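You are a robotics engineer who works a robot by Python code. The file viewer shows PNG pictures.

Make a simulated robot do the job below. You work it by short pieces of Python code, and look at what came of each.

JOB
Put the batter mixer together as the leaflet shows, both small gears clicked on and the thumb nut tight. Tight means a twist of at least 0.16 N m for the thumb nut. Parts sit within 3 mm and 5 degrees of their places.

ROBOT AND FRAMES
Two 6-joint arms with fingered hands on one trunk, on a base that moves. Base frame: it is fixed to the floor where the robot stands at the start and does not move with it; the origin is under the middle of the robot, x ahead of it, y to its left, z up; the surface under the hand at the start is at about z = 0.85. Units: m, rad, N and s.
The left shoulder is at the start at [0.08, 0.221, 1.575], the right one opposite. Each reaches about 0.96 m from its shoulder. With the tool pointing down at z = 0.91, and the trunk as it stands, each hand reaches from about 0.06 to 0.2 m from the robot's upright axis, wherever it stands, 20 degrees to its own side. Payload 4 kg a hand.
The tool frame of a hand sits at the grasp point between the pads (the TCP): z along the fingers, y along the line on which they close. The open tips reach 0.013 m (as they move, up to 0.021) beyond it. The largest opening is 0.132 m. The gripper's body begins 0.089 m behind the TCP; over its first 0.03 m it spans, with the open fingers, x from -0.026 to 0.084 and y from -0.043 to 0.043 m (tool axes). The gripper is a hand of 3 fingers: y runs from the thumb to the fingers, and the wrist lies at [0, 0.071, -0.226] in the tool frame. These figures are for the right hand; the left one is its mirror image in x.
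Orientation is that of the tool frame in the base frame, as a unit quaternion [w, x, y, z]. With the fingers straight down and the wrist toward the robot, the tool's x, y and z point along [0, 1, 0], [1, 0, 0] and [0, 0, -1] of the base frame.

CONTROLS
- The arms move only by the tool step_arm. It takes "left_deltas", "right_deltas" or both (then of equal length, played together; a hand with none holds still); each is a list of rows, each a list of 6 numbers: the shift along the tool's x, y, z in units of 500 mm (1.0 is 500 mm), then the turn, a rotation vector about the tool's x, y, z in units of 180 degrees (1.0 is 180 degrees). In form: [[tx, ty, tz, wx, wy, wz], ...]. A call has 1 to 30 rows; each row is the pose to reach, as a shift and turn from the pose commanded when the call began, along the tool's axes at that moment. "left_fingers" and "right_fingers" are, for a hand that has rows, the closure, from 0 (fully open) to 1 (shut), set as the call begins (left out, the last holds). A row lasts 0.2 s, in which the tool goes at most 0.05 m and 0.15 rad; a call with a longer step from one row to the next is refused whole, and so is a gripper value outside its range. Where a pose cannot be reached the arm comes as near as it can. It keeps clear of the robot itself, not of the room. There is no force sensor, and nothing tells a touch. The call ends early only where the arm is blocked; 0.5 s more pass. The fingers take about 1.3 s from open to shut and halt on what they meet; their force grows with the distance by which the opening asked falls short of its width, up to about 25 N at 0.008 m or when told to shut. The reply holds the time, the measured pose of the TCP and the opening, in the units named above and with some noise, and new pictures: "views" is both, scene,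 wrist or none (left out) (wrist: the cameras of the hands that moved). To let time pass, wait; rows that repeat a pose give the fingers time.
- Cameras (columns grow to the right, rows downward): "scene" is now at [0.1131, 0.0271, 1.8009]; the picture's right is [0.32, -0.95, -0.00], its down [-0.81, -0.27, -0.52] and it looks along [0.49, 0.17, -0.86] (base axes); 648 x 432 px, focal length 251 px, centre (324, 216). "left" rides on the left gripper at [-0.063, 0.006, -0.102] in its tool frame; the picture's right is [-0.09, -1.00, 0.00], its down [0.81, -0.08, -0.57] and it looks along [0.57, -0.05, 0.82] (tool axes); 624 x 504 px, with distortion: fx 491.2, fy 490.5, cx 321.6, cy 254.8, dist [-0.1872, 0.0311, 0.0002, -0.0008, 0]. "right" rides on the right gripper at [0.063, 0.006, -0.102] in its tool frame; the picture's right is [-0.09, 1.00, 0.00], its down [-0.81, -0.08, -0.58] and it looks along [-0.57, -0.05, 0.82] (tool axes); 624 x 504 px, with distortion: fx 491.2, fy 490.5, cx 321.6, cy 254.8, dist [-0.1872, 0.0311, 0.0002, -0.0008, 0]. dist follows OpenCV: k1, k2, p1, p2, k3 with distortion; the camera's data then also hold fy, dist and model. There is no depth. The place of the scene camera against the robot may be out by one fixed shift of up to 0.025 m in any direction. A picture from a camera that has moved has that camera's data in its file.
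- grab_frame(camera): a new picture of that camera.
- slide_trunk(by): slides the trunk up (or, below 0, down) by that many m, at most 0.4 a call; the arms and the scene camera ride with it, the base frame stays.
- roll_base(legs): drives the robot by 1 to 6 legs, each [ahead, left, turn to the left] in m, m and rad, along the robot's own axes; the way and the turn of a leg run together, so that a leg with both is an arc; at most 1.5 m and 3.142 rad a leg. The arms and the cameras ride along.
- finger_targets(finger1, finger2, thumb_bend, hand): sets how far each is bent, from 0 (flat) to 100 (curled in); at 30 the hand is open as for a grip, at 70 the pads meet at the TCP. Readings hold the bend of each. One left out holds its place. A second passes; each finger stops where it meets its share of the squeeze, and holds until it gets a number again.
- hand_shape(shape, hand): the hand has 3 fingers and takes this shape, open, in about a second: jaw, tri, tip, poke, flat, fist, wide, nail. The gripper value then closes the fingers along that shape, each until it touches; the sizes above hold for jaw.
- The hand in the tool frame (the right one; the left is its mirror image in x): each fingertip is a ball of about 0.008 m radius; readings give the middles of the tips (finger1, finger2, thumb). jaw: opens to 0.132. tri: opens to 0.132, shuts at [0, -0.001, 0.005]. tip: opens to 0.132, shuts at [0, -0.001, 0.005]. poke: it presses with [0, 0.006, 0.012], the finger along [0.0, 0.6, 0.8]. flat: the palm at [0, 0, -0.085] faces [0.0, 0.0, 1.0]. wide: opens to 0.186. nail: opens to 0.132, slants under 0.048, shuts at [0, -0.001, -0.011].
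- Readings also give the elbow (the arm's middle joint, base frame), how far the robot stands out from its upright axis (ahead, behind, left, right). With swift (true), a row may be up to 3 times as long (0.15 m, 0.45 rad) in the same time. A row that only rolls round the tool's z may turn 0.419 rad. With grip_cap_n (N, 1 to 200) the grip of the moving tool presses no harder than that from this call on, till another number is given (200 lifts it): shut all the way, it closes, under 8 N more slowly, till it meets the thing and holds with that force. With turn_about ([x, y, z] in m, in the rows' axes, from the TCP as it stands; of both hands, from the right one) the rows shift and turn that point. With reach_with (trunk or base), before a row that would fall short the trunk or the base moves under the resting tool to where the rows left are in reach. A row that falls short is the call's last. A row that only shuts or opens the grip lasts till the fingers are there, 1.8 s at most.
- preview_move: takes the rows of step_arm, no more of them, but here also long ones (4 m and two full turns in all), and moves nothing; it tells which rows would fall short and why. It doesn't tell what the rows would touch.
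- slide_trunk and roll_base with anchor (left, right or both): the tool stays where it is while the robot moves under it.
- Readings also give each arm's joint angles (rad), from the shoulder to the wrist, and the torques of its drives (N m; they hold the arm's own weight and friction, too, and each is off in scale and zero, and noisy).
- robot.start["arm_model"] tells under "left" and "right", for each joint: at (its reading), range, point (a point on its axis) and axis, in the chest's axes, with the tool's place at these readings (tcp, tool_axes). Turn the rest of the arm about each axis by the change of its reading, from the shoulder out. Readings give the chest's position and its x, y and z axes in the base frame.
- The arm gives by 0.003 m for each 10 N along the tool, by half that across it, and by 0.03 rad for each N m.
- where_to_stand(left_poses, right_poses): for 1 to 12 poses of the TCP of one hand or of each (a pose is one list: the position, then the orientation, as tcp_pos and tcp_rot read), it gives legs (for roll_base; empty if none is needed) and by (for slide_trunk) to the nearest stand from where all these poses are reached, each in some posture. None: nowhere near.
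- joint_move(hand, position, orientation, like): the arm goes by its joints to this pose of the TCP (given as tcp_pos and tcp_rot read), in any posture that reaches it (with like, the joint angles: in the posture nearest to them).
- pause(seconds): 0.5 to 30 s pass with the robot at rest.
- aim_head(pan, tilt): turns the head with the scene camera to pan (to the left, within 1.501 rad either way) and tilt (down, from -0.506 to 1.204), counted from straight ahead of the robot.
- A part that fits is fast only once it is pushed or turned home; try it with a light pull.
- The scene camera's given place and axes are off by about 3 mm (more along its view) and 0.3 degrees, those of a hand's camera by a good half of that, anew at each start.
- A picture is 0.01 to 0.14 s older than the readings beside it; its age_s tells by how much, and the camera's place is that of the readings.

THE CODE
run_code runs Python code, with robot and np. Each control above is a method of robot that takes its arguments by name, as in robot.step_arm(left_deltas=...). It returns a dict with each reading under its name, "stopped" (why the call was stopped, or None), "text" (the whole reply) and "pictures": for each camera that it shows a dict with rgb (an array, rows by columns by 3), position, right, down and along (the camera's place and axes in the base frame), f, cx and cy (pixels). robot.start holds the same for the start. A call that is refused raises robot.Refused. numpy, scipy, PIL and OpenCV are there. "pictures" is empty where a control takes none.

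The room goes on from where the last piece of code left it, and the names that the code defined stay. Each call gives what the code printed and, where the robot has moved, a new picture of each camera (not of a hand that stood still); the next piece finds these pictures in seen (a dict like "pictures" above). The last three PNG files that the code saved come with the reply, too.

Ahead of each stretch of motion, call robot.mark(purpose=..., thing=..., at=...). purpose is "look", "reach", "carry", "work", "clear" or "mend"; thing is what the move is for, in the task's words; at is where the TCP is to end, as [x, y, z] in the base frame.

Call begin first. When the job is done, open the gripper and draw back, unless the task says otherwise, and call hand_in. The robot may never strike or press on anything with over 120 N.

Request:
begin()

```text
The code runs in /workdir/runs/start0.
time_s: 0.0
left_tcp_pos: [0.7282, 0.2213, 1.0447]
left_tcp_rot: [0.175, 0.685, 0.685, 0.175]
left_finger_gap: 0.1319
left_shape: jaw
left_bend: [30.0, 30.0, 30.0]
left_fingertips: [[-0.0117, 0.0746, 0.0043], [0.0129, 0.0739, 0.0053], [0.0005, -0.0756, 0.0038]]
left_joint angles: [0.0, 0.641, 0.0, 0.988, 0.0, -1.824, 0.0]
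left_joint torques: [0.44, 20.43, -1.11, 7.18, 0.15, 0.04, -0.01]
left_elbow: [0.3346, 0.2226, 1.295]
right_tcp_pos: [0.568, 0.0158, 0.9855]
right_tcp_rot: [0.0, 0.707, 0.707, -0.001]
right_finger_gap: 0.1318
right_shape: jaw
right_bend: [30.0, 30.0, 30.0]
right_fingertips: [[0.0121, 0.0739, 0.0049], [-0.0111, 0.0737, 0.0048], [0.0006, -0.0746, 0.0044]]
right_joint angles: [-0.403, 0.71, 0.0, 0.672, 0.283, -2.021, 0.442]
right_joint torques: [-0.93, 19.74, -1.8, 7.06, 0.23, -0.4, -0.2]
right_elbow: [0.3334, -0.1129, 1.3158]
trunk travel left (down, up): [-0.827, 0.013]
robot x, y, heading: [-0.0018, -0.0015, 0.002]
stands out: [0.807, 0.29, 0.294, 0.314]
chest position: [0.0065, 0.0019, 1.5734]
chest axes: [[1.0, 0.0, -0.0035], [0.0, 1.0, -0.0007], [0.0035, 0.0007, 1.0]]
head pan, tilt: [0.326, 1.026]
at 0 s; pictures: scene, right, left
```

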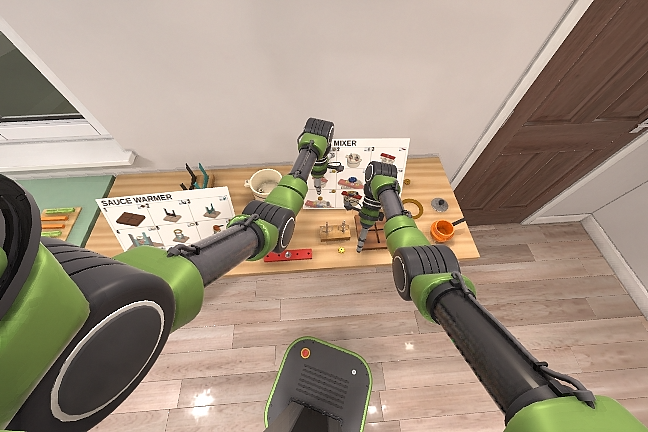

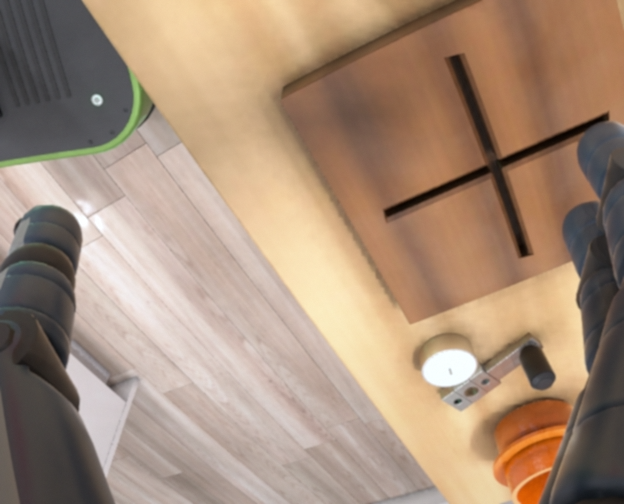

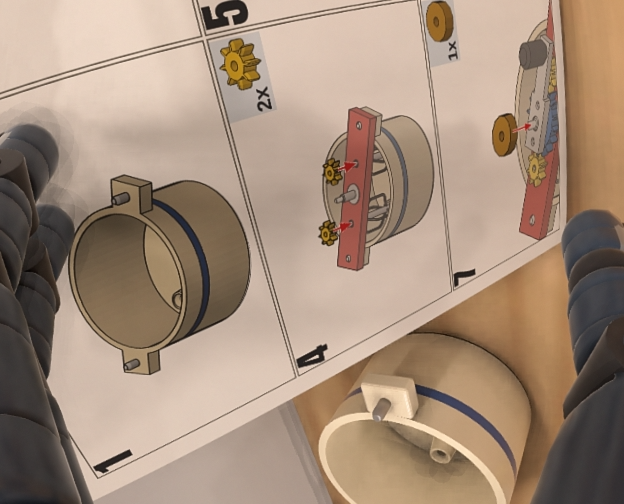

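```python
from PIL import Image
import cv2, json
print(robot.start.keys())
for k,v in robot.start['pictures'].items():
    print(k,{a:b for a,b in v.items() if a!='rgb'})
print(robot.start['arm_model'])
def crop(rgb,box,s,name):
    im=Image.fromarray(rgb).crop(box); im=im.resize((im.width*s,im.height*s),Image.LANCZOS); im.save(name)
sc=robot.start['pictures']['scene']['rgb']
crop(sc,(230,120,490,290),5,'a.png')
crop(sc,(30,150,270,290),5,'b.png')
```

```text
dict_keys(['stopped', 'text', 'time_s', 'left_tcp_pos', 'left_tcp_rot', 'left_finger_gap', 'left_shape', 'left_bend', 'left_fingertips', 'left_joint angles', 'left_joint torques', 'left_elbow', 'right_tcp_pos', 'right_tcp_rot', 'right_finger_gap', 'right_shape', 'right_bend', 'right_fingertips', 'right_joint angles', 'right_joint torques', 'right_elbow', 'trunk travel left (down, up)', 'robot x, y, heading', 'stands out', 'chest position', 'chest axes', 'head pan, tilt', 'pictures', 'arm_model'])
scene {'position': array([0.1131, 0.0271, 1.8009]), 'right': array([ 3.204e-01, -9.473e-01, -5.000e-04]), 'down': array([-0.8119, -0.2744, -0.5154]), 'along': array([ 0.4881,  0.1656, -0.857 ]), 'f': 251.2, 'cx': 324.0, 'cy': 216.0, 'age_s': 0.031}
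right {'position': array([0.5742, 0.0787, 1.0881]), 'right': array([ 0.9958, -0.0919, -0.0025]), 'down': array([-0.0736, -0.814 ,  0.5762]), 'along': array([-0.055 , -0.5736, -0.8173]), 'f': 491.2, 'cx': 321.6, 'cy': 254.8, 'fy': 490.5, 'dist': array([-0.1872,  0.0311,  0.0002, -0.0008,  0.    ]), 'model': 'radial', 'age_s': 0.032}
left {'position': array([0.6832, 0.1597, 1.1362]), 'right': array([-0.8743, -0.0928, -0.4763]), 'down': array([-0.3412,  0.8155,  0.4676]), 'along': array([ 0.345 ,  0.5714, -0.7446]), 'f': 491.2, 'cx': 321.6, 'cy': 254.8, 'fy': 490.5, 'dist': array([-0.1872,  0.0311,  0.0002, -0.0008,  0.    ]), 'model': 'radial', 'age_s': 0.038}
{'left': {'at': [0.0, 0.64019, 0.0, 0.98786, 0.0, -1.82387, 0.00017], 'range': [[-1.8675, 1.8675], [-1.15192, 2.16421], [0.0, 0.0], [0.03491, 2.56563], [-2.86234, 2.86234], [-2.00713, 2.00713], [-3.00197, 3.00197]], 'point': [[0.0741, 0.2197, 0.1042], [0.0744, 0.2198, 0.0006], [0.1419, 0.2198, -0.0894], [0.3299, 0.2199, -0.2766], [0.4414, 0.22, -0.3078], [0.6735, 0.2199, -0.2937], [0.6602, 0.22, -0.3624]], 'axis': [[-0.0035, -0.0007, 1.0], [0.0, -1.0, -0.0007], [0.0, 0.0, 0.0], [0.0, -1.0, -0.0007], [-0.9982, 0.0001, -0.0608], [0.0, -1.0, -0.0007], [0.191, -0.0007, 0.9816]], 'slides': [False, False, False, False, False, False, False], 'tcp': [0.721, 0.2201, -0.5253], 'tool_axes': [[-0.0001, 1.0, 0.0008], [0.8747, -0.0003, 0.4846], [0.4846, 0.0007, -0.8747]]}, 'right': {'at': [-0.403, 0.7107, 0.0, 0.67195, 0.28292, -2.02161, 0.44227], 'range': [[-1.8675, 1.8675], [-1.15192, 2.16421], [0.0, 0.0], [0.03491, 2.56563], [-2.86234, 2.86234], [-2.00713, 2.00713], [-3.00197, 3.00197]], 'point': [[0.0741, -0.222, 0.1039], [0.0744, -0.2219, 0.0003], [0.1422, -0.193, -0.0847], [0.3268, -0.1145, -0.2582], [0.4194, -0.0751, -0.3156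], [0.6297, 0.0146, -0.3583], [0.585, 0.0146, -0.4122]], 'axis': [[0.0035, 0.0007, -1.0], [0.3922, -0.9199, 0.0008], [0.0, 0.0, 0.0], [0.3922, -0.9199, 0.0008], [0.9043, 0.3854, -0.1835], [0.3296, -0.9036, -0.2737], [-0.6383, 0.0004, -0.7698]], 'slides': [False, False, False, False, False, False, False], 'tcp': [0.5604, 0.0147, -0.5843], 'tool_axes': [[0.0, 1.0, 0.0005], [1.0, 0.0, 0.0059], [0.0059, 0.0005, -1.0]]}}
at 0 s; pictures: a.png, b.png
```

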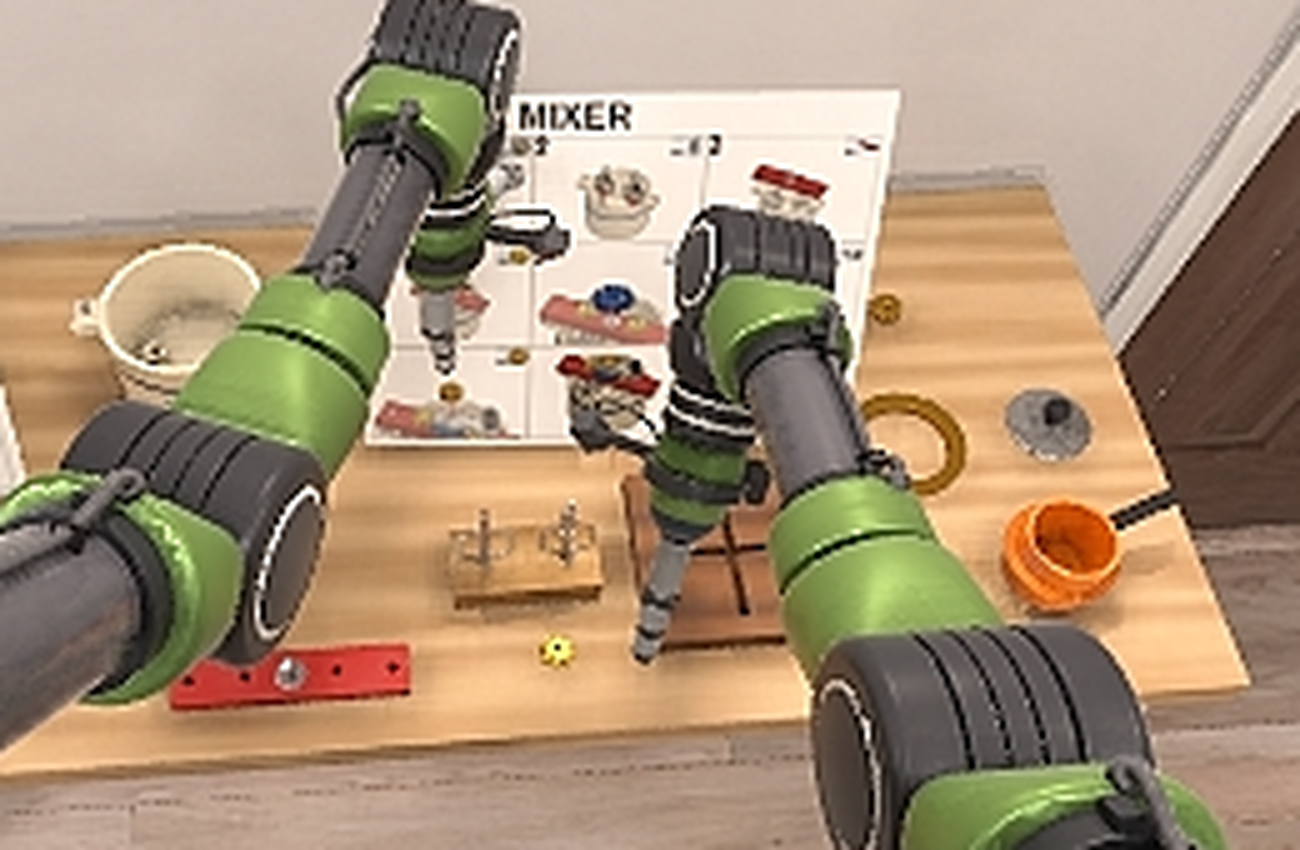

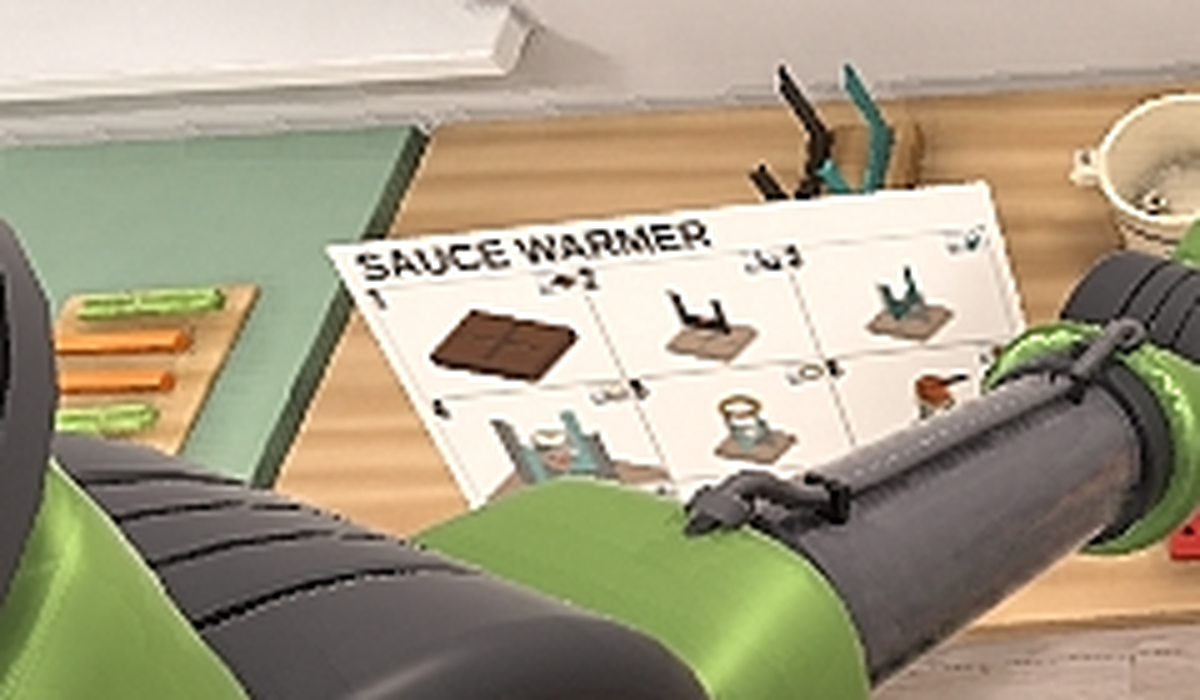

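```python
from scipy.spatial.transform import Rotation as Rot
np.set_printoptions(precision=4,suppress=True,linewidth=160)
def Km(p): return np.array([[p['f'],0,p['cx']],[0,p.get('fy',p['f']),p['cy']],[0,0,1.]])
def Dm(p): return np.array(p.get('dist',np.zeros(5)),float)
def Rc(p):
    M=np.array([p['right'],p['down'],p['along']],float).T
    u,s,vt=np.linalg.svd(M); return u@vt
def ray(p,uv):
    x=cv2.undistortPointsIter(np.array([[uv]],float),Km(p),Dm(p),None,None,(cv2.TERM_CRITERIA_COUNT|cv2.TERM_CRITERIA_EPS,50,1e-9))[0,0]
    d=Rc(p)@np.array([x[0],x[1],1.]); return d/np.linalg.norm(d)
def onz(p,uv,z):
    d=ray(p,uv); o=np.array(p['position']); return o+d*(z-o[2])/d[2]
def proj(p,X):
    X=np.atleast_2d(np.array(X,float)); c=(X-np.array(p['position']))@Rc(p)
    return cv2.projectPoints(c,np.zeros(3),np.zeros(3),Km(p),Dm(p))[0][:,0]
def tri(obs):
    A=np.zeros((3,3));b=np.zeros(3)
    for p,uv in obs:
        d=ray(p,uv);M=np.eye(3)-np.outer(d,d);A+=M;b+=M@np.array(p['position'])
    X=np.linalg.solve(A,b); return X,[np.round(proj(p,X)[0]-uv,1) for p,uv in obs]
P0=robot.start['pictures']
L=P0['left']['rgb']
im=Image.fromarray(L).rotate(-90,expand=True); im=im.resize((im.width*2,im.height*2),Image.LANCZOS); im.save('a.png')
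crop(P0['right']['rgb'],(380,300,624,504),4,'b.png')
S=P0['scene']
for n,uv in dict(gear=(341.5,250),bar_l=(267,256.5),bar_r=(309,253.5),barmid=(288,254.5),nut=(407,182),stand=(335,235),leafL=(303,208),leafR=(398,208),edge=(400,263)).items():
    print(n,onz(S,uv,0.85))
print('bowl rim',onz(S,(266,182),0.95))
for uv in [(283,92),(411,323),(448,365),(470,392),(540,378)]: print(uv,onz(P0['right'],uv,0.86))
```

```text
gear [0.524  0.0912 0.85  ]
bar_l [0.4009 0.3673 0.85  ]
bar_r [0.4672 0.2116 0.85  ]
barmid [0.4359 0.2905 0.85  ]
nut [ 0.9631 -0.1061  0.85  ]
stand [0.5808 0.1368 0.85  ]
leafL [0.6642 0.3139 0.85  ]
leafR [ 0.8012 -0.0914  0.85  ]
edge [ 0.545  -0.1448  0.85  ]
bowl rim [0.6796 0.4827 0.95  ]
(283, 92) [0.5494 0.0134 0.86  ]
(411, 323) [ 0.6107 -0.1395  0.86  ]
(448, 365) [ 0.6375 -0.1825  0.86  ]
(470, 392) [ 0.6565 -0.2147  0.86  ]
(540, 378) [ 0.7088 -0.2065  0.86  ]
at 0 s; pictures: a.png, b.png
```

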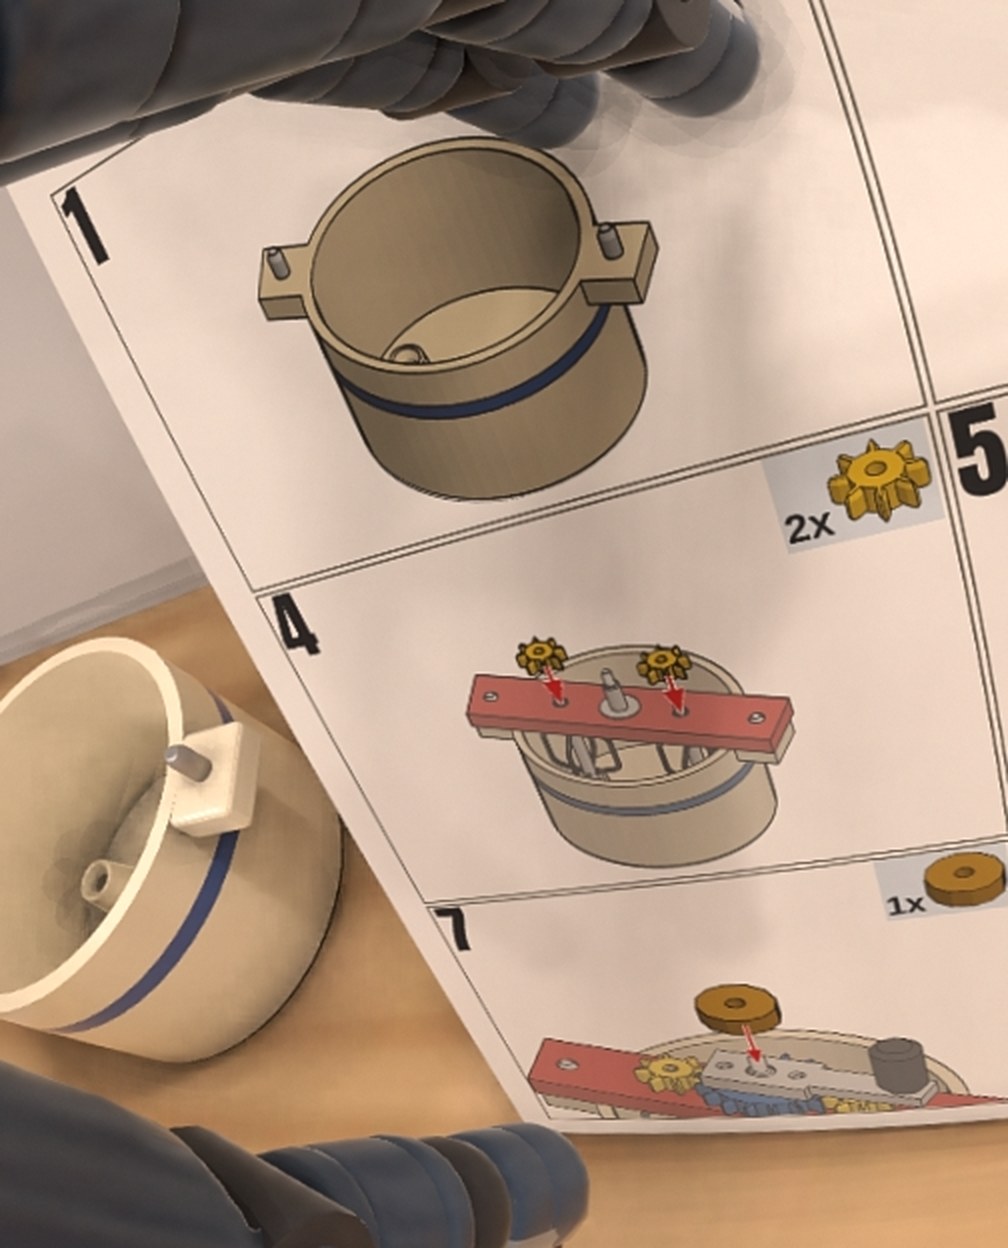

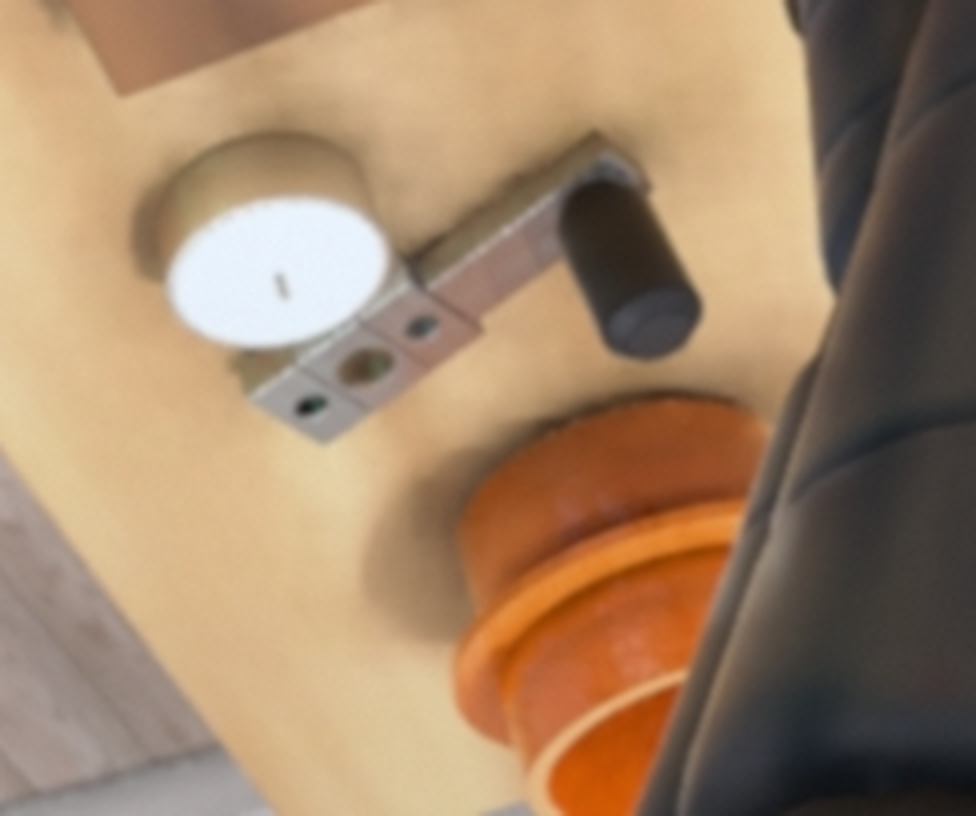

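```python
from scipy.optimize import least_squares
AM=robot.start['arm_model']
JI=[0,1,3,4,5,6]
def fk(h,q,full=False):
    m=AM[h]; R=np.eye(3); t=np.zeros(3); pts=[]
    for i in range(7):
        a=np.array(m['axis'][i]); p=np.array(m['point'][i]); pts.append(R@p+t)
        if i==2: continue
        Ri=Rot.from_rotvec(a/np.linalg.norm(a)*(q[i]-m['at'][i])).as_matrix()
        t=R@(p-Ri@p)+t; R=R@Ri
    Rt=R@np.array(m['tool_axes']).T; pt=R@np.array(m['tcp'])+t
    return (pt,Rt,np.array(pts)) if full else (pt,Rt)
def q2R(q): return Rot.from_quat([q[1],q[2],q[3],q[0]]).as_matrix()
def R2q(R):
    x=Rot.from_matrix(R).as_quat(); return [float(x[3]),float(x[0]),float(x[1]),float(x[2])]
def ik(h,p,R,q0,chest):
    cp,cR=chest; pl=cR.T@(np.array(p)-cp); Rl=cR.T@R
    rg=np.array(AM[h]['range'])[JI]
    def f(x):
        q=np.zeros(7);q[JI]=x; a,b=fk(h,q)
        return np.r_[a-pl,0.2*Rot.from_matrix(b@Rl.T).as_rotvec()]
    x0=np.clip(np.array(q0)[JI],rg[:,0]+1e-3,rg[:,1]-1e-3)
    s=least_squares(f,x0,bounds=(rg[:,0],rg[:,1]),max_nfev=60)
    q=np.zeros(7);q[JI]=s.x; return q,np.linalg.norm(s.fun)
def chest_of(r): return np.array(r['chest position']),np.array(r['chest axes']).T
def Rz(a): return Rot.from_euler('z',a).as_matrix()
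def down(yaw):
    # tool y points along heading yaw (base frame), z down
    y=np.array([np.cos(yaw),np.sin(yaw),0]); z=np.array([0,0,-1.]); return np.array([np.cross(y,z),y,z]).T
r=robot.start
for h in ['left','right']:
    p,R=fk(h,r[h+'_joint angles']); cp,cR=chest_of(r); print(cp+cR@p,r[h+'_tcp_pos'])
for z in [0.0,0.15,0.25]: print(z,onz(S,(325,338),z),onz(S,(372,380),z),onz(S,(265,415),z))
for uv in [(250,274),(480,257),(439,156),(115,175),(230,168)]: print(uv,onz(S,uv,0.85))
# yaw range for robot at origin, heading 0
for h,sg in [('left',1),('right',-1)]:
  for dz in [0,-0.1,-0.2]:
    ch=(np.array([0.0065,0,1.5734+dz]),np.eye(3))
    for pos in [(0.35,0.0,0.87),(0.55,0.0,1.0),(0.55,0.22*sg,1.0),(0.6,0.22*sg,0.87)]:
        out=''
        for yd in range(0,361,20):
            q,e=ik(h,pos,down(np.radians(yd)),[0,0.6,0,1.0,0,-1.2,np.clip(-sg*np.radians((yd+180)%360-180),-3,3)],ch)
            if e>1e-3:
                q,e=ik(h,pos,down(np.radians(yd)),[0,0.6,0,1.0,0,-1.2,np.clip(sg*np.radians((yd+180)%360-180),-3,3)],ch)
            out+='#' if e<1e-3 else '.'
        print(h,dz,pos,out)
```

```text
[0.7261 0.2216 1.046 ] [0.7282, 0.2213, 1.0447]
[0.5646 0.0161 0.9867] [0.568, 0.0158, 0.9855]
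0.0 [0.2677 0.0735 0.    ] [ 0.1422 -0.2665  0.    ] [-0.2148  0.2701  0.    ]
0.15 [0.2548 0.0697 0.15  ] [ 0.1397 -0.242   0.15  ] [-0.1875  0.2499  0.15  ]
0.25 [0.2462 0.0671 0.25  ] [ 0.1381 -0.2257  0.25  ] [-0.1693  0.2364  0.25  ]
(250, 274) [0.3141 0.3986 0.85  ]
(480, 257) [ 0.6733 -0.4451  0.85  ]
(439, 156) [ 1.1865 -0.2353  0.85  ]
(115, 175) [0.5489 1.2563 0.85  ]
(230, 168) [0.7693 0.745  0.85  ]
left 0 (0.35, 0.0, 0.87) #######.#######...#
left 0 (0.55, 0.0, 1.0) ..######.######....
left 0 (0.55, 0.22, 1.0) ....#####.#####....
left 0 (0.6, 0.22, 0.87) ....#####.#####....
left -0.1 (0.35, 0.0, 0.87) ..#####.#####......
left -0.1 (0.55, 0.0, 1.0) ...#####.####......
left -0.1 (0.55, 0.22, 1.0) .....####.####.....
left -0.1 (0.6, 0.22, 0.87) ..#######.#######..
left -0.2 (0.35, 0.0, 0.87) ...####.####.......
left -0.2 (0.55, 0.0, 1.0) ....####.###.......
left -0.2 (0.55, 0.22, 1.0) ......###.###......
left -0.2 (0.6, 0.22, 0.87) ....#####.#####....
right 0 (0.35, 0.0, 0.87) #...#######.#######
right 0 (0.55, 0.0, 1.0) ....######.######..
right 0 (0.55, -0.22, 1.0) ....#####.#####....
right 0 (0.6, -0.22, 0.87) ....#####.#####....
right -0.1 (0.35, 0.0, 0.87) ......#####.#####..
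right -0.1 (0.55, 0.0, 1.0) ......####.#####...
right -0.1 (0.55, -0.22, 1.0) .....####.####.....
right -0.1 (0.6, -0.22, 0.87) ..#######.#######..
right -0.2 (0.35, 0.0, 0.87) .......####.####...
right -0.2 (0.55, 0.0, 1.0) .......###.####....
right -0.2 (0.55, -0.22, 1.0) ......###.###......
right -0.2 (0.6, -0.22, 0.87) ....#####.#####....
at 0 s; pictures: none, as the robot has not moved
```

```python
TH=0.403
U=np.array([np.cos(TH),np.sin(TH),0]);V=np.array([-np.sin(TH),np.cos(TH),0]);Z=np.array([0,0,1.])
def T(u,v,z): return u*U+v*V+z*Z
def toT(X): X=np.array(X); return np.array([X@U,X@V,X[2]])
def leaf(bl,br,tr):
    a=onz(S,bl,0.852);b=onz(S,br,0.852);e=(b-a)/np.linalg.norm(b-a)
    d=ray(S,tr);o=S['position'];t=((b-o)@e)/(d@e);return toT(a),toT(b),toT(o+t*d)
print(leaf((303,208.5),(398.5,208),(410,138.2)))
Lc=P0['left']
print('leaf BL from left cam',toT(onz(Lc,(563,243),0.852)),toT(onz(Lc,(560,20),0.852)))
X,e=tri([(Lc,(505,135)),(S,(320.2,198.5))]);print('nut pic',toT(X),e)
X,e=tri([(Lc,(237,62)),(S,(333.6,171.3))]);print('gear pic',toT(X),e)
for z in [1.0,1.05,1.1]: print(z,toT(onz(S,(95.5,199),z)),toT(onz(S,(227.5,186.5),z)),toT(onz(S,(410,138),z)))
for z in [0.93,0.95,0.97]: print(z,'pinR',toT(onz(Lc,(378,415),z)),'pinL',toT(onz(S,(246,182.5),z)),'c',toT(onz(S,(266,181.5),z)))
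print(toT(r['left_tcp_pos']),toT(r['right_tcp_pos']))
```

```text
(array([0.7301, 0.0282, 0.852 ]), array([ 0.6997, -0.3997,  0.852 ]), array([ 0.848 , -0.4102,  1.121 ]))
leaf BL from left cam [0.7214 0.021  0.852 ] [ 0.7106 -0.1074  0.852 ]
nut pic [ 0.7425 -0.0556  0.8981] [array([-4.8, 10.8]), array([1.1, 0.7])]
gear pic [ 0.8696 -0.1231  0.9228] [array([-6.7,  5.9]), array([0.5, 0.9])]
1.0 [0.74   0.8222 1.    ] [0.7622 0.3187 1.    ] [ 0.9797 -0.4801  1.    ]
1.05 [0.701  0.7696 1.05  ] [0.7217 0.2976 1.05  ] [ 0.9257 -0.4513  1.05  ]
1.1 [0.6619 0.7171 1.1   ] [0.6813 0.2765 1.1   ] [ 0.8717 -0.4226  1.1   ]
0.93 pinR [0.8334 0.1081 0.93  ] pinL [0.8348 0.2698 0.93  ] c [0.8337 0.1822 0.93  ]
0.95 pinR [0.8196 0.0859 0.95  ] pinL [0.8183 0.2631 0.95  ] c [0.8172 0.1776 0.95  ]
0.97 pinR [0.8058 0.0637 0.97  ] pinL [0.8018 0.2565 0.97  ] c [0.8006 0.173  0.97  ]
[ 0.7567 -0.082   1.0447] [ 0.5287 -0.2082  0.9855]
at 0 s; pictures: none, as the robot has not moved
```

```python
from scipy.spatial.transform import Slerp
ST={'r':robot.start}; CMD={}
def sync(h=None):
    for k in ([h] if h else ['left','right']):
        CMD[k]=(np.array(ST['r'][k+'_tcp_pos'],float),q2R(ST['r'][k+'_tcp_rot']))
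sync()
def meas(h): return np.array(ST['r'][h+'_tcp_pos'],float),q2R(ST['r'][h+'_tcp_rot'])
def rows_of(h,poses):
    p0,R0=CMD[h]
    return [[float(x) for x in np.r_[R0.T@(p-p0)/0.5,Rot.from_matrix(R0.T@R).as_rotvec()/np.pi]] for p,R in poses]
def resample(dense,vl=0.042,va=0.125,n=None,ease=True):
    P=np.array([p for p,R in dense]);Rs=Rot.from_matrix([R for p,R in dense])
    dl=np.linalg.norm(np.diff(P,axis=0),axis=1);da=(Rs[:-1].inv()*Rs[1:]).magnitude()
    s=np.r_[0,np.cumsum(np.maximum(np.maximum(dl/vl,da/va),1e-7))]
    if n is None: n=max(1,int(np.ceil(s[-1]+(1.2 if ease and s[-1]>1.5 else 0))))
    w=np.ones(n)
    if ease and n>=3: w[0]=0.5;w[-1]=0.35
    t=np.minimum(np.cumsum(w)/w.sum()*s[-1],s[-1])
    sl=Slerp(s,Rs)
    return [(np.array([np.interp(x,s,P[:,k]) for k in range(3)]),sl(x).as_matrix()) for x in t]
def line(a,b,m=20):
    sl=Slerp([0,1],Rot.from_matrix([a[1],b[1]]))
    return [(a[0]+(b[0]-a[0])*t,sl(t).as_matrix()) for t in np.linspace(0,1,m)]
def jpath(h,tgt,q0=None,seed=None,m=40):
    ch=chest_of(ST['r']); qa=np.array(ST['r'][h+'_joint angles']) if q0 is None else q0
    qb,e=ik(h,tgt[0],tgt[1],qa if seed is None else seed,ch); print(h,'goal q',qb,'err',round(e,4))
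    out=[]
    pa,Ra=fk(h,qa); dp=CMD[h][0]-(ch[0]+ch[1]@pa); dR=Rot.from_matrix((ch[1]@Ra).T@CMD[h][1]).as_rotvec()
    for t in np.linspace(0,1,m):
        p,R=fk(h,qa+(qb-qa)*t); out.append((ch[0]+ch[1]@p+dp*(1-t),ch[1]@R@Rot.from_rotvec(dR*(1-t)).as_matrix()))
    return out
def show(r,h):
    p,R=meas(h);print(h,'T',toT(p),'err mm',toT(p-CMD[h][0])*1000,'rot err',np.degrees(Rot.from_matrix(R@CMD[h][1].T).as_rotvec()).round(2),'gap',r[h+'_finger_gap'],'q',r[h+'_joint angles'],'stopped',r['stopped'])
def play(paths,fing={},views='none',quiet=False,**kw):
    n=len(next(iter(paths.values()))); i=0
    while i<n:
        a={h+'_deltas':rows_of(h,P[i:i+30]) for h,P in paths.items()}
        if i==0: a.update({h+'_fingers':float(f) for h,f in fing.items()})
        if i+30>=n and views!='none': a['views']=views
        r=robot.step_arm(**a,**kw); ST['r']=r
        for h,P in paths.items(): CMD[h]=P[i:i+30][-1]
        if r['stopped']: print('STOPPED',r['stopped']); print(r['text'][:600]); break
        i+=30
    if not quiet:
        for h in paths: show(r,h)
    return r
def pitch(R,axis,deg): return Rot.from_rotvec(np.array(axis)*np.radians(deg)).as_matrix()@R
tl=(np.array([0.35,-0.05,1.12]),pitch(down(np.radians(-100)),[0,1,0],-20))
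tr=(np.array([0.30,-0.43,1.13]),down(np.radians(100)))
dl=jpath('left',tl,seed=[-0.7,0.1,0,1.2,0,-1.2,1.5]); dr=jpath('right',tr,seed=[0.5,0.1,0,1.2,0,-1.2,1.5])
pl=resample(dl);pr=resample(dr);n=max(len(pl),len(pr));pl=resample(dl,n=n);pr=resample(dr,n=n)
print(n)
for a,b in zip(pl,pr): print(toT(a[0]),a[1][:,2].round(2),'|',toT(b[0]),b[1][:,2].round(2))
pv=robot.preview_move(left_deltas=rows_of('left',pl),right_deltas=rows_of('right',pr)); print(pv['text'])
```

```text
left goal q [-1.0466 -0.08    0.      2.0836 -0.8775 -2.0071 -1.067 ] err 0.0533
right goal q [ 1.2121 -0.5448  0.      2.4808  0.36   -1.1098  3.002 ] err 0.1154
36
[ 0.7521 -0.0876  1.0442] [ 0.48 -0.   -0.88] | [ 0.5283 -0.2236  0.982 ] [ 0.02 -0.02 -1.  ]
[ 0.7427 -0.0988  1.0432] [ 0.49 -0.01 -0.87] | [ 0.5261 -0.2542  0.9755] [ 0.05 -0.05 -1.  ]
[ 0.733  -0.1095  1.0423] [ 0.49 -0.02 -0.87] | [ 0.5216 -0.284   0.9699] [ 0.07 -0.09 -0.99]
[ 0.7229 -0.12    1.0415] [ 0.49 -0.03 -0.87] | [ 0.5147 -0.313   0.965 ] [ 0.09 -0.12 -0.99]
[ 0.7124 -0.13    1.0409] [ 0.49 -0.04 -0.87] | [ 0.5056 -0.3408  0.961 ] [ 0.1  -0.16 -0.98]
[ 0.7016 -0.1397  1.0403] [ 0.49 -0.05 -0.87] | [ 0.4943 -0.3673  0.9576] [ 0.1  -0.2  -0.97]
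[ 0.6905 -0.1489  1.0399] [ 0.49 -0.06 -0.87] | [ 0.4812 -0.3924  0.9549] [ 0.1  -0.23 -0.97]
[ 0.679  -0.1578  1.0396] [ 0.49 -0.07 -0.87] | [ 0.4665 -0.4159  0.9527] [ 0.09 -0.26 -0.96]
[ 0.6672 -0.1662  1.0395] [ 0.49 -0.08 -0.87] | [ 0.4502 -0.4377  0.9511] [ 0.08 -0.29 -0.95]
[ 0.6552 -0.1741  1.0394] [ 0.49 -0.09 -0.86] | [ 0.4327 -0.4577  0.9501] [ 0.06 -0.32 -0.95]
[ 0.6428 -0.1815  1.0395] [ 0.49 -0.1  -0.86] | [ 0.414  -0.4759  0.9496] [ 0.04 -0.34 -0.94]
[ 0.6302 -0.1885  1.0398] [ 0.49 -0.11 -0.86] | [ 0.3945 -0.4922  0.9495] [ 0.01 -0.35 -0.94]
[ 0.6174 -0.195   1.0402] [ 0.49 -0.12 -0.86] | [ 0.3743 -0.5066  0.9499] [-0.02 -0.36 -0.93]
[ 0.6043 -0.2009  1.0408] [ 0.49 -0.13 -0.86] | [ 0.3536 -0.519   0.9508] [-0.04 -0.37 -0.93]
[ 0.5911 -0.2063  1.0415] [ 0.48 -0.14 -0.87] | [ 0.3326 -0.5295  0.9522] [-0.07 -0.36 -0.93]
[ 0.5777 -0.2112  1.0423] [ 0.48 -0.14 -0.87] | [ 0.3116 -0.5381  0.954 ] [-0.1  -0.36 -0.93]
[ 0.5641 -0.2155  1.0434] [ 0.48 -0.15 -0.87] | [ 0.2908 -0.5449  0.9562] [-0.13 -0.34 -0.93]
[ 0.5504 -0.2192  1.0446] [ 0.47 -0.16 -0.87] | [ 0.2702 -0.55    0.9589] [-0.15 -0.33 -0.93]
[ 0.5366 -0.2223  1.046 ] [ 0.47 -0.16 -0.87] | [ 0.2501 -0.5536  0.9621] [-0.17 -0.3  -0.94]
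[ 0.5227 -0.2248  1.0476] [ 0.46 -0.17 -0.87] | [ 0.2306 -0.5557  0.9658] [-0.19 -0.28 -0.94]
[ 0.5087 -0.2267  1.0494] [ 0.46 -0.17 -0.87] | [ 0.2119 -0.5564  0.97  ] [-0.2  -0.25 -0.95]
[ 0.4947 -0.2279  1.0514] [ 0.46 -0.18 -0.87] | [ 0.1939 -0.5559  0.9747] [-0.2  -0.22 -0.95]
[ 0.4807 -0.2285  1.0536] [ 0.45 -0.18 -0.87] | [ 0.1769 -0.5544  0.9801] [-0.2  -0.19 -0.96]
[ 0.4668 -0.2285  1.056 ] [ 0.45 -0.18 -0.88] | [ 0.1609 -0.5519  0.9861] [-0.19 -0.15 -0.97]
[ 0.4529 -0.2279  1.0587] [ 0.44 -0.19 -0.88] | [ 0.146  -0.5487  0.9928] [-0.18 -0.12 -0.98]
[ 0.4391 -0.2266  1.0616] [ 0.44 -0.19 -0.88] | [ 0.1322 -0.5449  1.0002] [-0.16 -0.09 -0.98]
[ 0.4254 -0.2246  1.0647] [ 0.44 -0.19 -0.88] | [ 0.1194 -0.5406  1.0085] [-0.13 -0.06 -0.99]
[ 0.4119 -0.2219  1.0682] [ 0.43 -0.19 -0.88] | [ 0.1076 -0.536   1.0175] [-0.1  -0.03 -0.99]
[ 0.3986 -0.2185  1.0718] [ 0.43 -0.19 -0.88] | [ 0.0969 -0.5313  1.0275] [-0.06 -0.01 -1.  ]
[ 0.3855 -0.2146  1.0758] [ 0.43 -0.19 -0.88] | [ 0.0871 -0.5265  1.0384] [-0.01  0.   -1.  ]
[ 0.3726 -0.2098  1.0801] [ 0.43 -0.19 -0.89] | [ 0.0781 -0.5218  1.0503] [ 0.04  0.01 -1.  ]
[ 0.3601 -0.2044  1.0847] [ 0.42 -0.19 -0.89] | [ 0.07   -0.5172  1.0633] [ 0.09  0.02 -1.  ]
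[ 0.3479 -0.1983  1.0896] [ 0.42 -0.18 -0.89] | [ 0.0627 -0.5129  1.0776] [ 0.15  0.02 -0.99]
[ 0.3362 -0.1916  1.0949] [ 0.42 -0.18 -0.89] | [ 0.0559 -0.5088  1.093 ] [ 0.21  0.   -0.98]
[ 0.3248 -0.1841  1.1006] [ 0.42 -0.18 -0.89] | [ 0.0496 -0.5051  1.1097] [ 0.26 -0.01 -0.96]
[ 0.3209 -0.1814  1.1026] [ 0.42 -0.18 -0.89] | [ 0.0475 -0.5038  1.1158] [ 0.28 -0.02 -0.96]
Traceback (most recent call last):
  File "code5", line 55, in <module>
    pv=robot.preview_move(left_deltas=rows_of('left',pl),right_deltas=rows_of('right',pr)); print(pv['text'])
Refused: the rows must be a list of 1 to 30 entries
at 0 s; pictures: none, as the robot has not moved
```

```python
def ikall(h,p,R,ch):
    sols=[]
    for q5,q6,q7 in [(0,-1.2,0),(0,-1.2,2.5),(0,-1.2,-2.5),(1,-1.2,1.5),(-1,-1.2,-1.5),(1,-1.2,-1.5),(-1,-1.2,1.5),(2.5,1.2,0),(-2.5,1.2,0),(2,1.2,1.5),(-2,1.2,-1.5),(2,1.2,-1.5),(-2,1.2,1.5)]:
        q,e=ik(h,p,R,[0,0.5,0,1.0,q5,q6,q7],ch)
        if e<1e-3 and not any(np.abs(q-s).max()<0.05 for s in sols): sols.append(q)
    return sols
ch=chest_of(ST['r'])
for h,pos in [('left',(0.38,0.0,1.10)),('left',(0.38,-0.04,0.93)),('left',(0.63,0.24,0.97)),('right',(0.35,-0.40,1.08))]:
    print(h,pos)
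    for yd in range(60,330,30):
        print(yd,[s[JI].round(2).tolist() for s in ikall(h,pos,down(np.radians(yd)),ch)])
```

```text
left (0.38, 0.0, 1.1)
60 [[-0.45, 0.03, 2.02, 0.77, -1.98, 1.84], [-0.45, 0.03, 2.02, -2.37, 1.98, -1.3]]
90 [[-0.47, -0.06, 2.12, 0.62, -1.68, 2.23], [-0.47, -0.06, 2.12, -2.53, 1.68, -0.91]]
120 [[-0.55, -0.13, 2.19, 0.32, -1.44, 2.7], [-0.55, -0.13, 2.19, -2.83, 1.44, -0.44]]
150 []
180 [[-0.77, -0.1, 2.17, -0.46, -1.53, -2.48], [-0.77, -0.1, 2.17, 2.68, 1.53, 0.66]]
210 [[-0.82, -0.02, 2.08, -0.7, -1.81, -2.05], [-0.82, -0.02, 2.08, 2.44, 1.81, 1.09]]
240 []
270 []
300 []
left (0.38, -0.04, 0.93)
60 [[-0.54, 0.03, 1.52, 0.7, -1.55, 1.57], [-0.54, 0.03, 1.52, -2.44, 1.55, -1.57]]
90 [[-0.57, -0.07, 1.63, 0.62, -1.21, 2.02], [-0.57, -0.07, 1.63, -2.52, 1.21, -1.12]]
120 [[-0.65, -0.13, 1.69, 0.32, -0.93, 2.64], [-0.65, -0.13, 1.69, -2.83, 0.93, -0.5]]
150 [[-0.76, -0.14, 1.7, -0.2, -0.89, -2.83]]
180 [[-0.85, -0.09, 1.65, -0.57, -1.13, -2.15], [-0.85, -0.09, 1.65, 2.58, 1.13, 0.99]]
210 [[-0.9, 0.0, 1.55, -0.69, -1.46, -1.68], [-0.9, 0.0, 1.55, 2.45, 1.46, 1.46]]
240 [[-0.89, 0.1, 1.44, -0.66, -1.78, -1.27], [-0.89, 0.1, 1.43, 2.48, 1.78, 1.87]]
270 []
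300 []
left (0.63, 0.24, 0.97)
60 [[0.14, 0.67, 0.69, 0.55, -1.8, 0.92], [0.14, 0.67, 0.69, -2.59, 1.8, -2.22]]
90 [[0.16, 0.52, 0.95, 0.69, -1.6, 1.38], [0.16, 0.52, 0.95, -2.45, 1.6, -1.76]]
120 [[0.15, 0.39, 1.15, 0.67, -1.32, 1.84], [0.15, 0.39, 1.15, -2.47, 1.32, -1.3]]
150 [[0.11, 0.3, 1.29, 0.46, -1.04, 2.39], [0.11, 0.3, 1.29, -2.69, 1.04, -0.75]]
180 []
210 [[-0.03, 0.29, 1.3, -0.41, -1.02, -2.47], [-0.04, 0.3, 1.3, 2.73, 1.01, 0.67]]
240 [[-0.08, 0.38, 1.17, -0.65, -1.28, -1.91], [-0.08, 0.38, 1.17, 2.49, 1.28, 1.24]]
270 [[-0.1, 0.5, 0.98, -0.69, -1.56, -1.44], [-0.1, 0.5, 0.98, 2.45, 1.56, 1.7]]
300 [[-0.07, 0.65, 0.73, -0.57, -1.78, -0.98], [-0.07, 0.65, 0.72, 2.57, 1.78, 2.16]]
right (0.35, -0.4, 1.08)
60 [[0.37, -0.1, 2.1, -0.77, -1.99, -1.75], [0.37, -0.1, 2.1, 2.37, 1.99, 1.39]]
90 [[0.39, -0.2, 2.2, -0.64, -1.67, -2.13], [0.39, -0.2, 2.2, 2.5, 1.67, 1.01]]
120 [[0.47, -0.28, 2.26, -0.36, -1.39, -2.61], [0.47, -0.28, 2.26, 2.78, 1.39, 0.53]]
150 []
180 [[0.74, -0.26, 2.25, 0.45, -1.45, 2.47], [0.74, -0.26, 2.25, -2.69, 1.45, -0.67]]
210 [[0.8, -0.17, 2.17, 0.69, -1.75, 2.03], [0.8, -0.17, 2.17, -2.46, 1.75, -1.11]]
240 []
270 []
300 []
at 0 s; pictures: none, as the robot has not moved
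```

```python
tl=(np.array([0.33,0.27,1.12]),pitch(down(np.radians(-88)),[0,1,0],-20))
tr=(np.array([0.35,-0.26,1.12]),pitch(down(np.radians(100)),[0,1,0],-20))
dl=jpath('left',tl,seed=[0.1,0.0,0,2,-0.6,-1.5,-1.8]); dr=jpath('right',tr,seed=[0.1,0.0,0,2,-0.6,-1.5,-1.8]);
pl=resample(dl);pr=resample(dr);n=max(len(pl),len(pr));pl=resample(dl,n=n);pr=resample(dr,n=n)
print(n)
for a,b in zip(pl,pr): print(toT(a[0]),toT(a[0]+a[1]@[0,0.08,0.005]),'|',toT(b[0]),b[1][:,2].round(2))
if n<=30:
    pv=robot.preview_move(left_deltas=rows_of('left',pl),right_deltas=rows_of('right',pr)); print(pv['text'])
```

```text
left goal q [-0.1277 -0.5167  0.      2.5054 -0.7418 -1.7232 -1.5002] err 0.0
right goal q [-0.1625 -0.4984  0.      2.4798 -0.7539 -1.6048 -1.6326] err 0.0
18
[ 0.7504 -0.0807  1.0406] [ 0.8152 -0.1123  1.0755] | [ 0.5297 -0.2137  0.9795] [ 0.04  0.02 -1.  ]
[ 0.7365 -0.0773  1.0334] [ 0.7971 -0.1152  1.0697] | [ 0.5299 -0.2247  0.9696] [ 0.11  0.06 -0.99]
[ 0.721  -0.073   1.0274] [ 0.7769 -0.1167  1.0647] | [ 0.5276 -0.2354  0.9624] [ 0.17  0.1  -0.98]
[ 0.704  -0.0675  1.0228] [ 0.7547 -0.1169  1.0605] | [ 0.5224 -0.246   0.9579] [ 0.22  0.14 -0.96]
[ 0.6856 -0.0609  1.0196] [ 0.7306 -0.1155  1.0572] | [ 0.5144 -0.2562  0.9561] [ 0.27  0.17 -0.95]
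[ 0.6658 -0.053   1.0179] [ 0.7049 -0.1125  1.0547] | [ 0.5035 -0.2662  0.9567] [ 0.31  0.2  -0.93]
[ 0.645  -0.0439  1.0177] [ 0.6779 -0.1077  1.0532] | [ 0.4898 -0.276   0.9597] [ 0.34  0.23 -0.91]
[ 0.6231 -0.0334  1.0191] [ 0.6496 -0.1012  1.0527] | [ 0.4733 -0.2856  0.965 ] [ 0.36  0.25 -0.9 ]
[ 0.6004 -0.0216  1.0222] [ 0.6204 -0.0927  1.0534] | [ 0.454  -0.295   0.9725] [ 0.38  0.26 -0.89]
[ 0.577  -0.0084  1.0271] [ 0.5905 -0.0822  1.0553] | [ 0.4323 -0.3045  0.9821] [ 0.38  0.26 -0.88]
[0.5531 0.0061 1.034 ] [ 0.5601 -0.0698  1.0586] | [ 0.4082 -0.314   0.994 ] [ 0.39  0.26 -0.88]
[0.5288 0.022  1.0428] [ 0.5294 -0.0554  1.0635] | [ 0.382  -0.3236  1.008 ] [ 0.39  0.25 -0.89]
[0.5044 0.0393 1.0538] [ 0.4988 -0.039   1.0701] | [ 0.3539 -0.3334  1.0243] [ 0.38  0.22 -0.9 ]
[0.4807 0.0572 1.0666] [ 0.4693 -0.0213  1.0783] | [ 0.324  -0.3435  1.0431] [ 0.38  0.19 -0.91]
[0.4581 0.0755 1.081 ] [ 0.4414 -0.0026  1.088 ] | [ 0.2927 -0.3537  1.0643] [ 0.37  0.14 -0.92]
[0.4366 0.0939 1.0967] [0.4151 0.0167 1.0991] | [ 0.2613 -0.3637  1.0872] [ 0.36  0.08 -0.93]
[0.4163 0.1125 1.1138] [0.3904 0.0366 1.1116] | [ 0.2306 -0.3732  1.1113] [ 0.35  0.02 -0.94]
[0.4095 0.1189 1.12  ] [0.3821 0.0437 1.1163] | [ 0.22   -0.3764  1.12  ] [ 0.34  0.   -0.94]
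every row is in reach
left fingertips at the last pose, as now bent (base frame): [[0.322, 0.195, 1.112], [0.344, 0.196, 1.121], [0.328, 0.344, 1.116]]
right fingertips at the last pose, as now bent (base frame): [[0.326, -0.19, 1.108], [0.348, -0.186, 1.116], [0.361, -0.335, 1.122]]
at 0 s; pictures: scene
```

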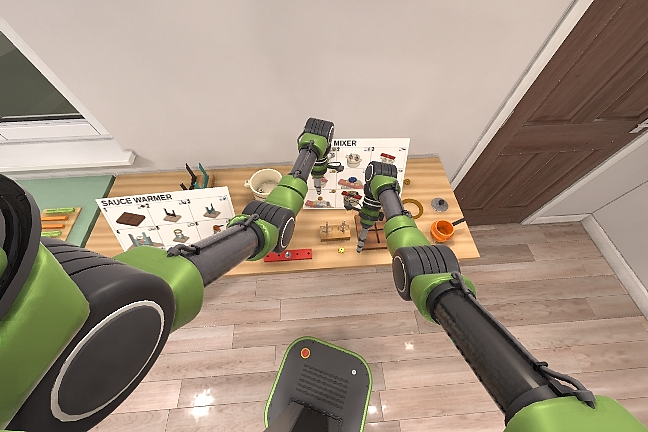

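```python
def nosag(d):
    z0,z1=d[0][0][2],d[-1][0][2]; out=[]
    for t,(p,R) in zip(np.linspace(0,1,len(d)),d):
        p=p.copy(); p[2]=max(p[2],z0+(z1-z0)*t**1.5); out.append((p,R))
    return out
tl=(np.array([0.33,0.29,1.10]),pitch(down(np.radians(-88)),[0,1,0],-20))
tr=(np.array([0.37,-0.27,1.10]),pitch(down(np.radians(100)),[0,1,0],-20))
dl=nosag(jpath('left',tl,seed=[0.1,0.0,0,2,-0.6,-1.5,-1.8])); dr=nosag(jpath('right',tr,seed=[0.1,0.0,0,2,-0.6,-1.5,-1.8]));
pl=resample(dl);pr=resample(dr);n=max(len(pl),len(pr));pl=resample(dl,n=n);pr=resample(dr,n=n)
pv=robot.preview_move(left_deltas=rows_of('left',pl),right_deltas=rows_of('right',pr)); print(pv['text'])
if pv['text'].startswith('every row'):
    robot.mark(purpose='reach',thing='ready poses in front of the mixer parts',at=[float(x) for x in tr[0]])
    r=play({'left':pl,'right':pr})
```

```text
left goal q [-0.0136 -0.54    0.      2.4573 -0.7021 -1.5997 -1.5326] err 0.0
right goal q [-0.0973 -0.4571  0.      2.3954 -0.7291 -1.5323 -1.6479] err 0.0
right hand would fall short: row 1, 2, 3, 4, 5, 6, 7, 8, 9, 10, 11, 12, 13, 14, 15, 16, 17, 18 (row 1: joint 5 at its end (1 is at the shoulder); short by 0.004 m and 0.035 rad; another posture of the arm reaches the last pose; with reach_with the robot looks for a place from which the rows are in reach)
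left fingertips at the last pose, as now bent (base frame): [[0.322, 0.215, 1.092], [0.344, 0.216, 1.101], [0.328, 0.364, 1.096]]
right fingertips at the last pose, as now bent (base frame): [[0.346, -0.2, 1.088], [0.368, -0.196, 1.096], [0.381, -0.345, 1.102]]
at 0 s; pictures: scene
```

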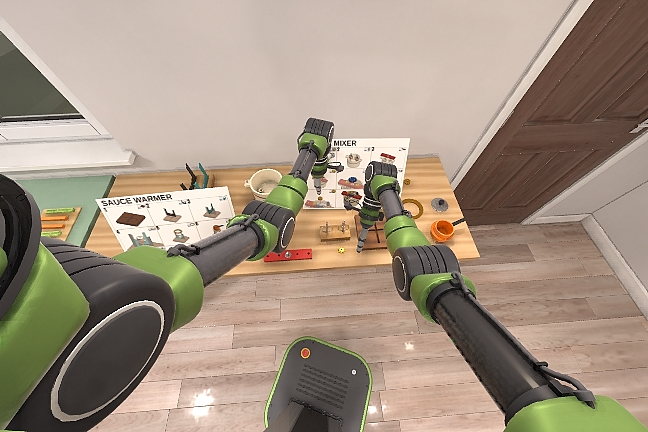

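```python
dr=jpath('right',tr,seed=[0.1,0.0,0,2,-0.6,-1.5,-1.8]);
pl=resample(dl);pr=resample(dr);n=max(len(pl),len(pr));pl=resample(dl,n=n);pr=resample(dr,n=n)
print(min(p[2] for p,R in pr))
pv=robot.preview_move(left_deltas=rows_of('left',pl),right_deltas=rows_of('right',pr)); print(pv['text'])
if pv['text'].startswith('every row'):
    robot.mark(purpose='reach',thing='ready poses in front of the mixer parts',at=[float(x) for x in tr[0]])
    r=play({'left':pl,'right':pr})
```

```text
right goal q [-0.0973 -0.4571  0.      2.3954 -0.7291 -1.5323 -1.6479] err 0.0
0.9543126851641901
every row is in reach
left fingertips at the last pose, as now bent (base frame): [[0.322, 0.215, 1.092], [0.344, 0.216, 1.101], [0.328, 0.364, 1.096]]
right fingertips at the last pose, as now bent (base frame): [[0.346, -0.2, 1.088], [0.368, -0.196, 1.096], [0.381, -0.345, 1.102]]
left T [0.4175 0.1363 1.1008] err mm [ 0.1943 -1.0622  0.806 ] rot err [ 0.25 -0.03 -0.09] gap 0.1319 q [-0.01, -0.539, 0.0, 2.457, -0.705, -1.597, -1.534] stopped None
right T [ 0.2336 -0.3931  1.1012] err mm [-0.8317  0.3537  1.206 ] rot err [-0.05 -0.35 -0.1 ] gap 0.1318 q [-0.099, -0.461, 0.0, 2.396, -0.731, -1.527, -1.641] stopped None
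at 4 s; pictures: scene, right, left
```

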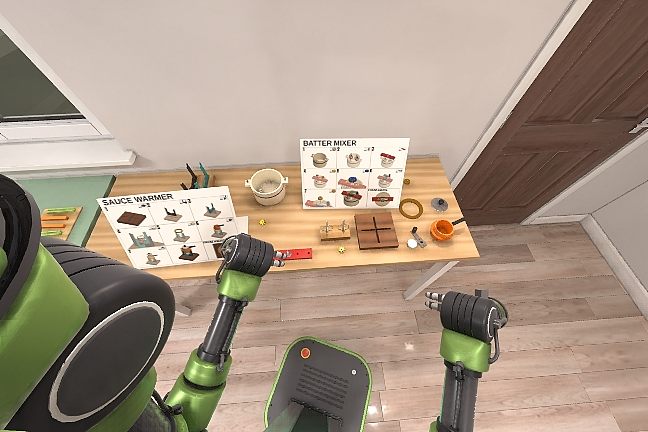

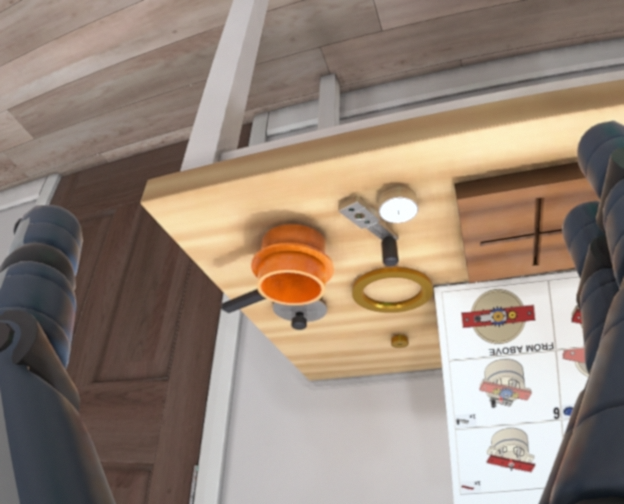

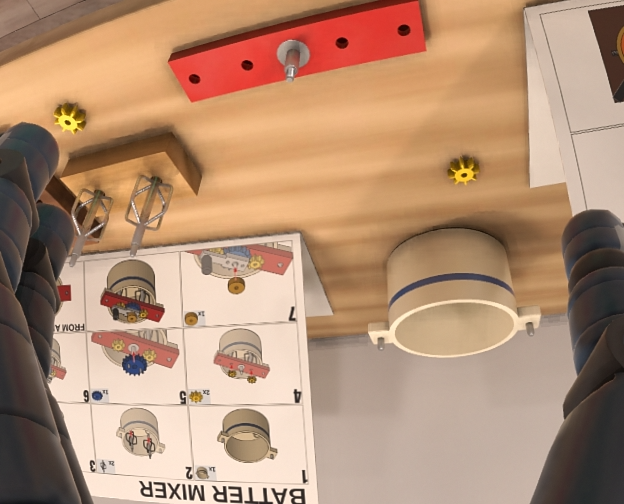

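```python
def avg(cam,n=6):
    ps=[robot.grab_frame(camera=cam)['pictures'][cam] for i in range(n)]
    p=dict(ps[0]); p['rgb']=np.mean([q['rgb'] for q in ps],axis=0).round().astype(np.uint8)
    for k in ['position','right','down','along']: p[k]=np.mean([q[k] for q in ps],axis=0)
    p['sd']=np.std([q['position'] for q in ps],axis=0); return p
S1=avg('scene',4);L1=avg('left');R1=avg('right');print(S1['sd'],L1['sd'],R1['sd'],L1['position'])
def crop(rgb,box,s,name,flip=False):
    im=Image.fromarray(rgb).crop(box); im=im.resize((int(im.width*s),int(im.height*s)),Image.BICUBIC)
    if flip: im=im.rotate(180)
    im.save(name)
crop(S1['rgb'],(150,125,490,285),4,'a.png')
crop(L1['rgb'],(40,230,340,504),4,'b.png',True)
crop(R1['rgb'],(290,170,624,504),3.5,'c.png',True)
```

```text
[0. 0. 0.] [0. 0. 0.] [0. 0. 0.] [0.2352 0.2823 1.1748]
at 4 s; pictures: a.png, b.png, c.png
```

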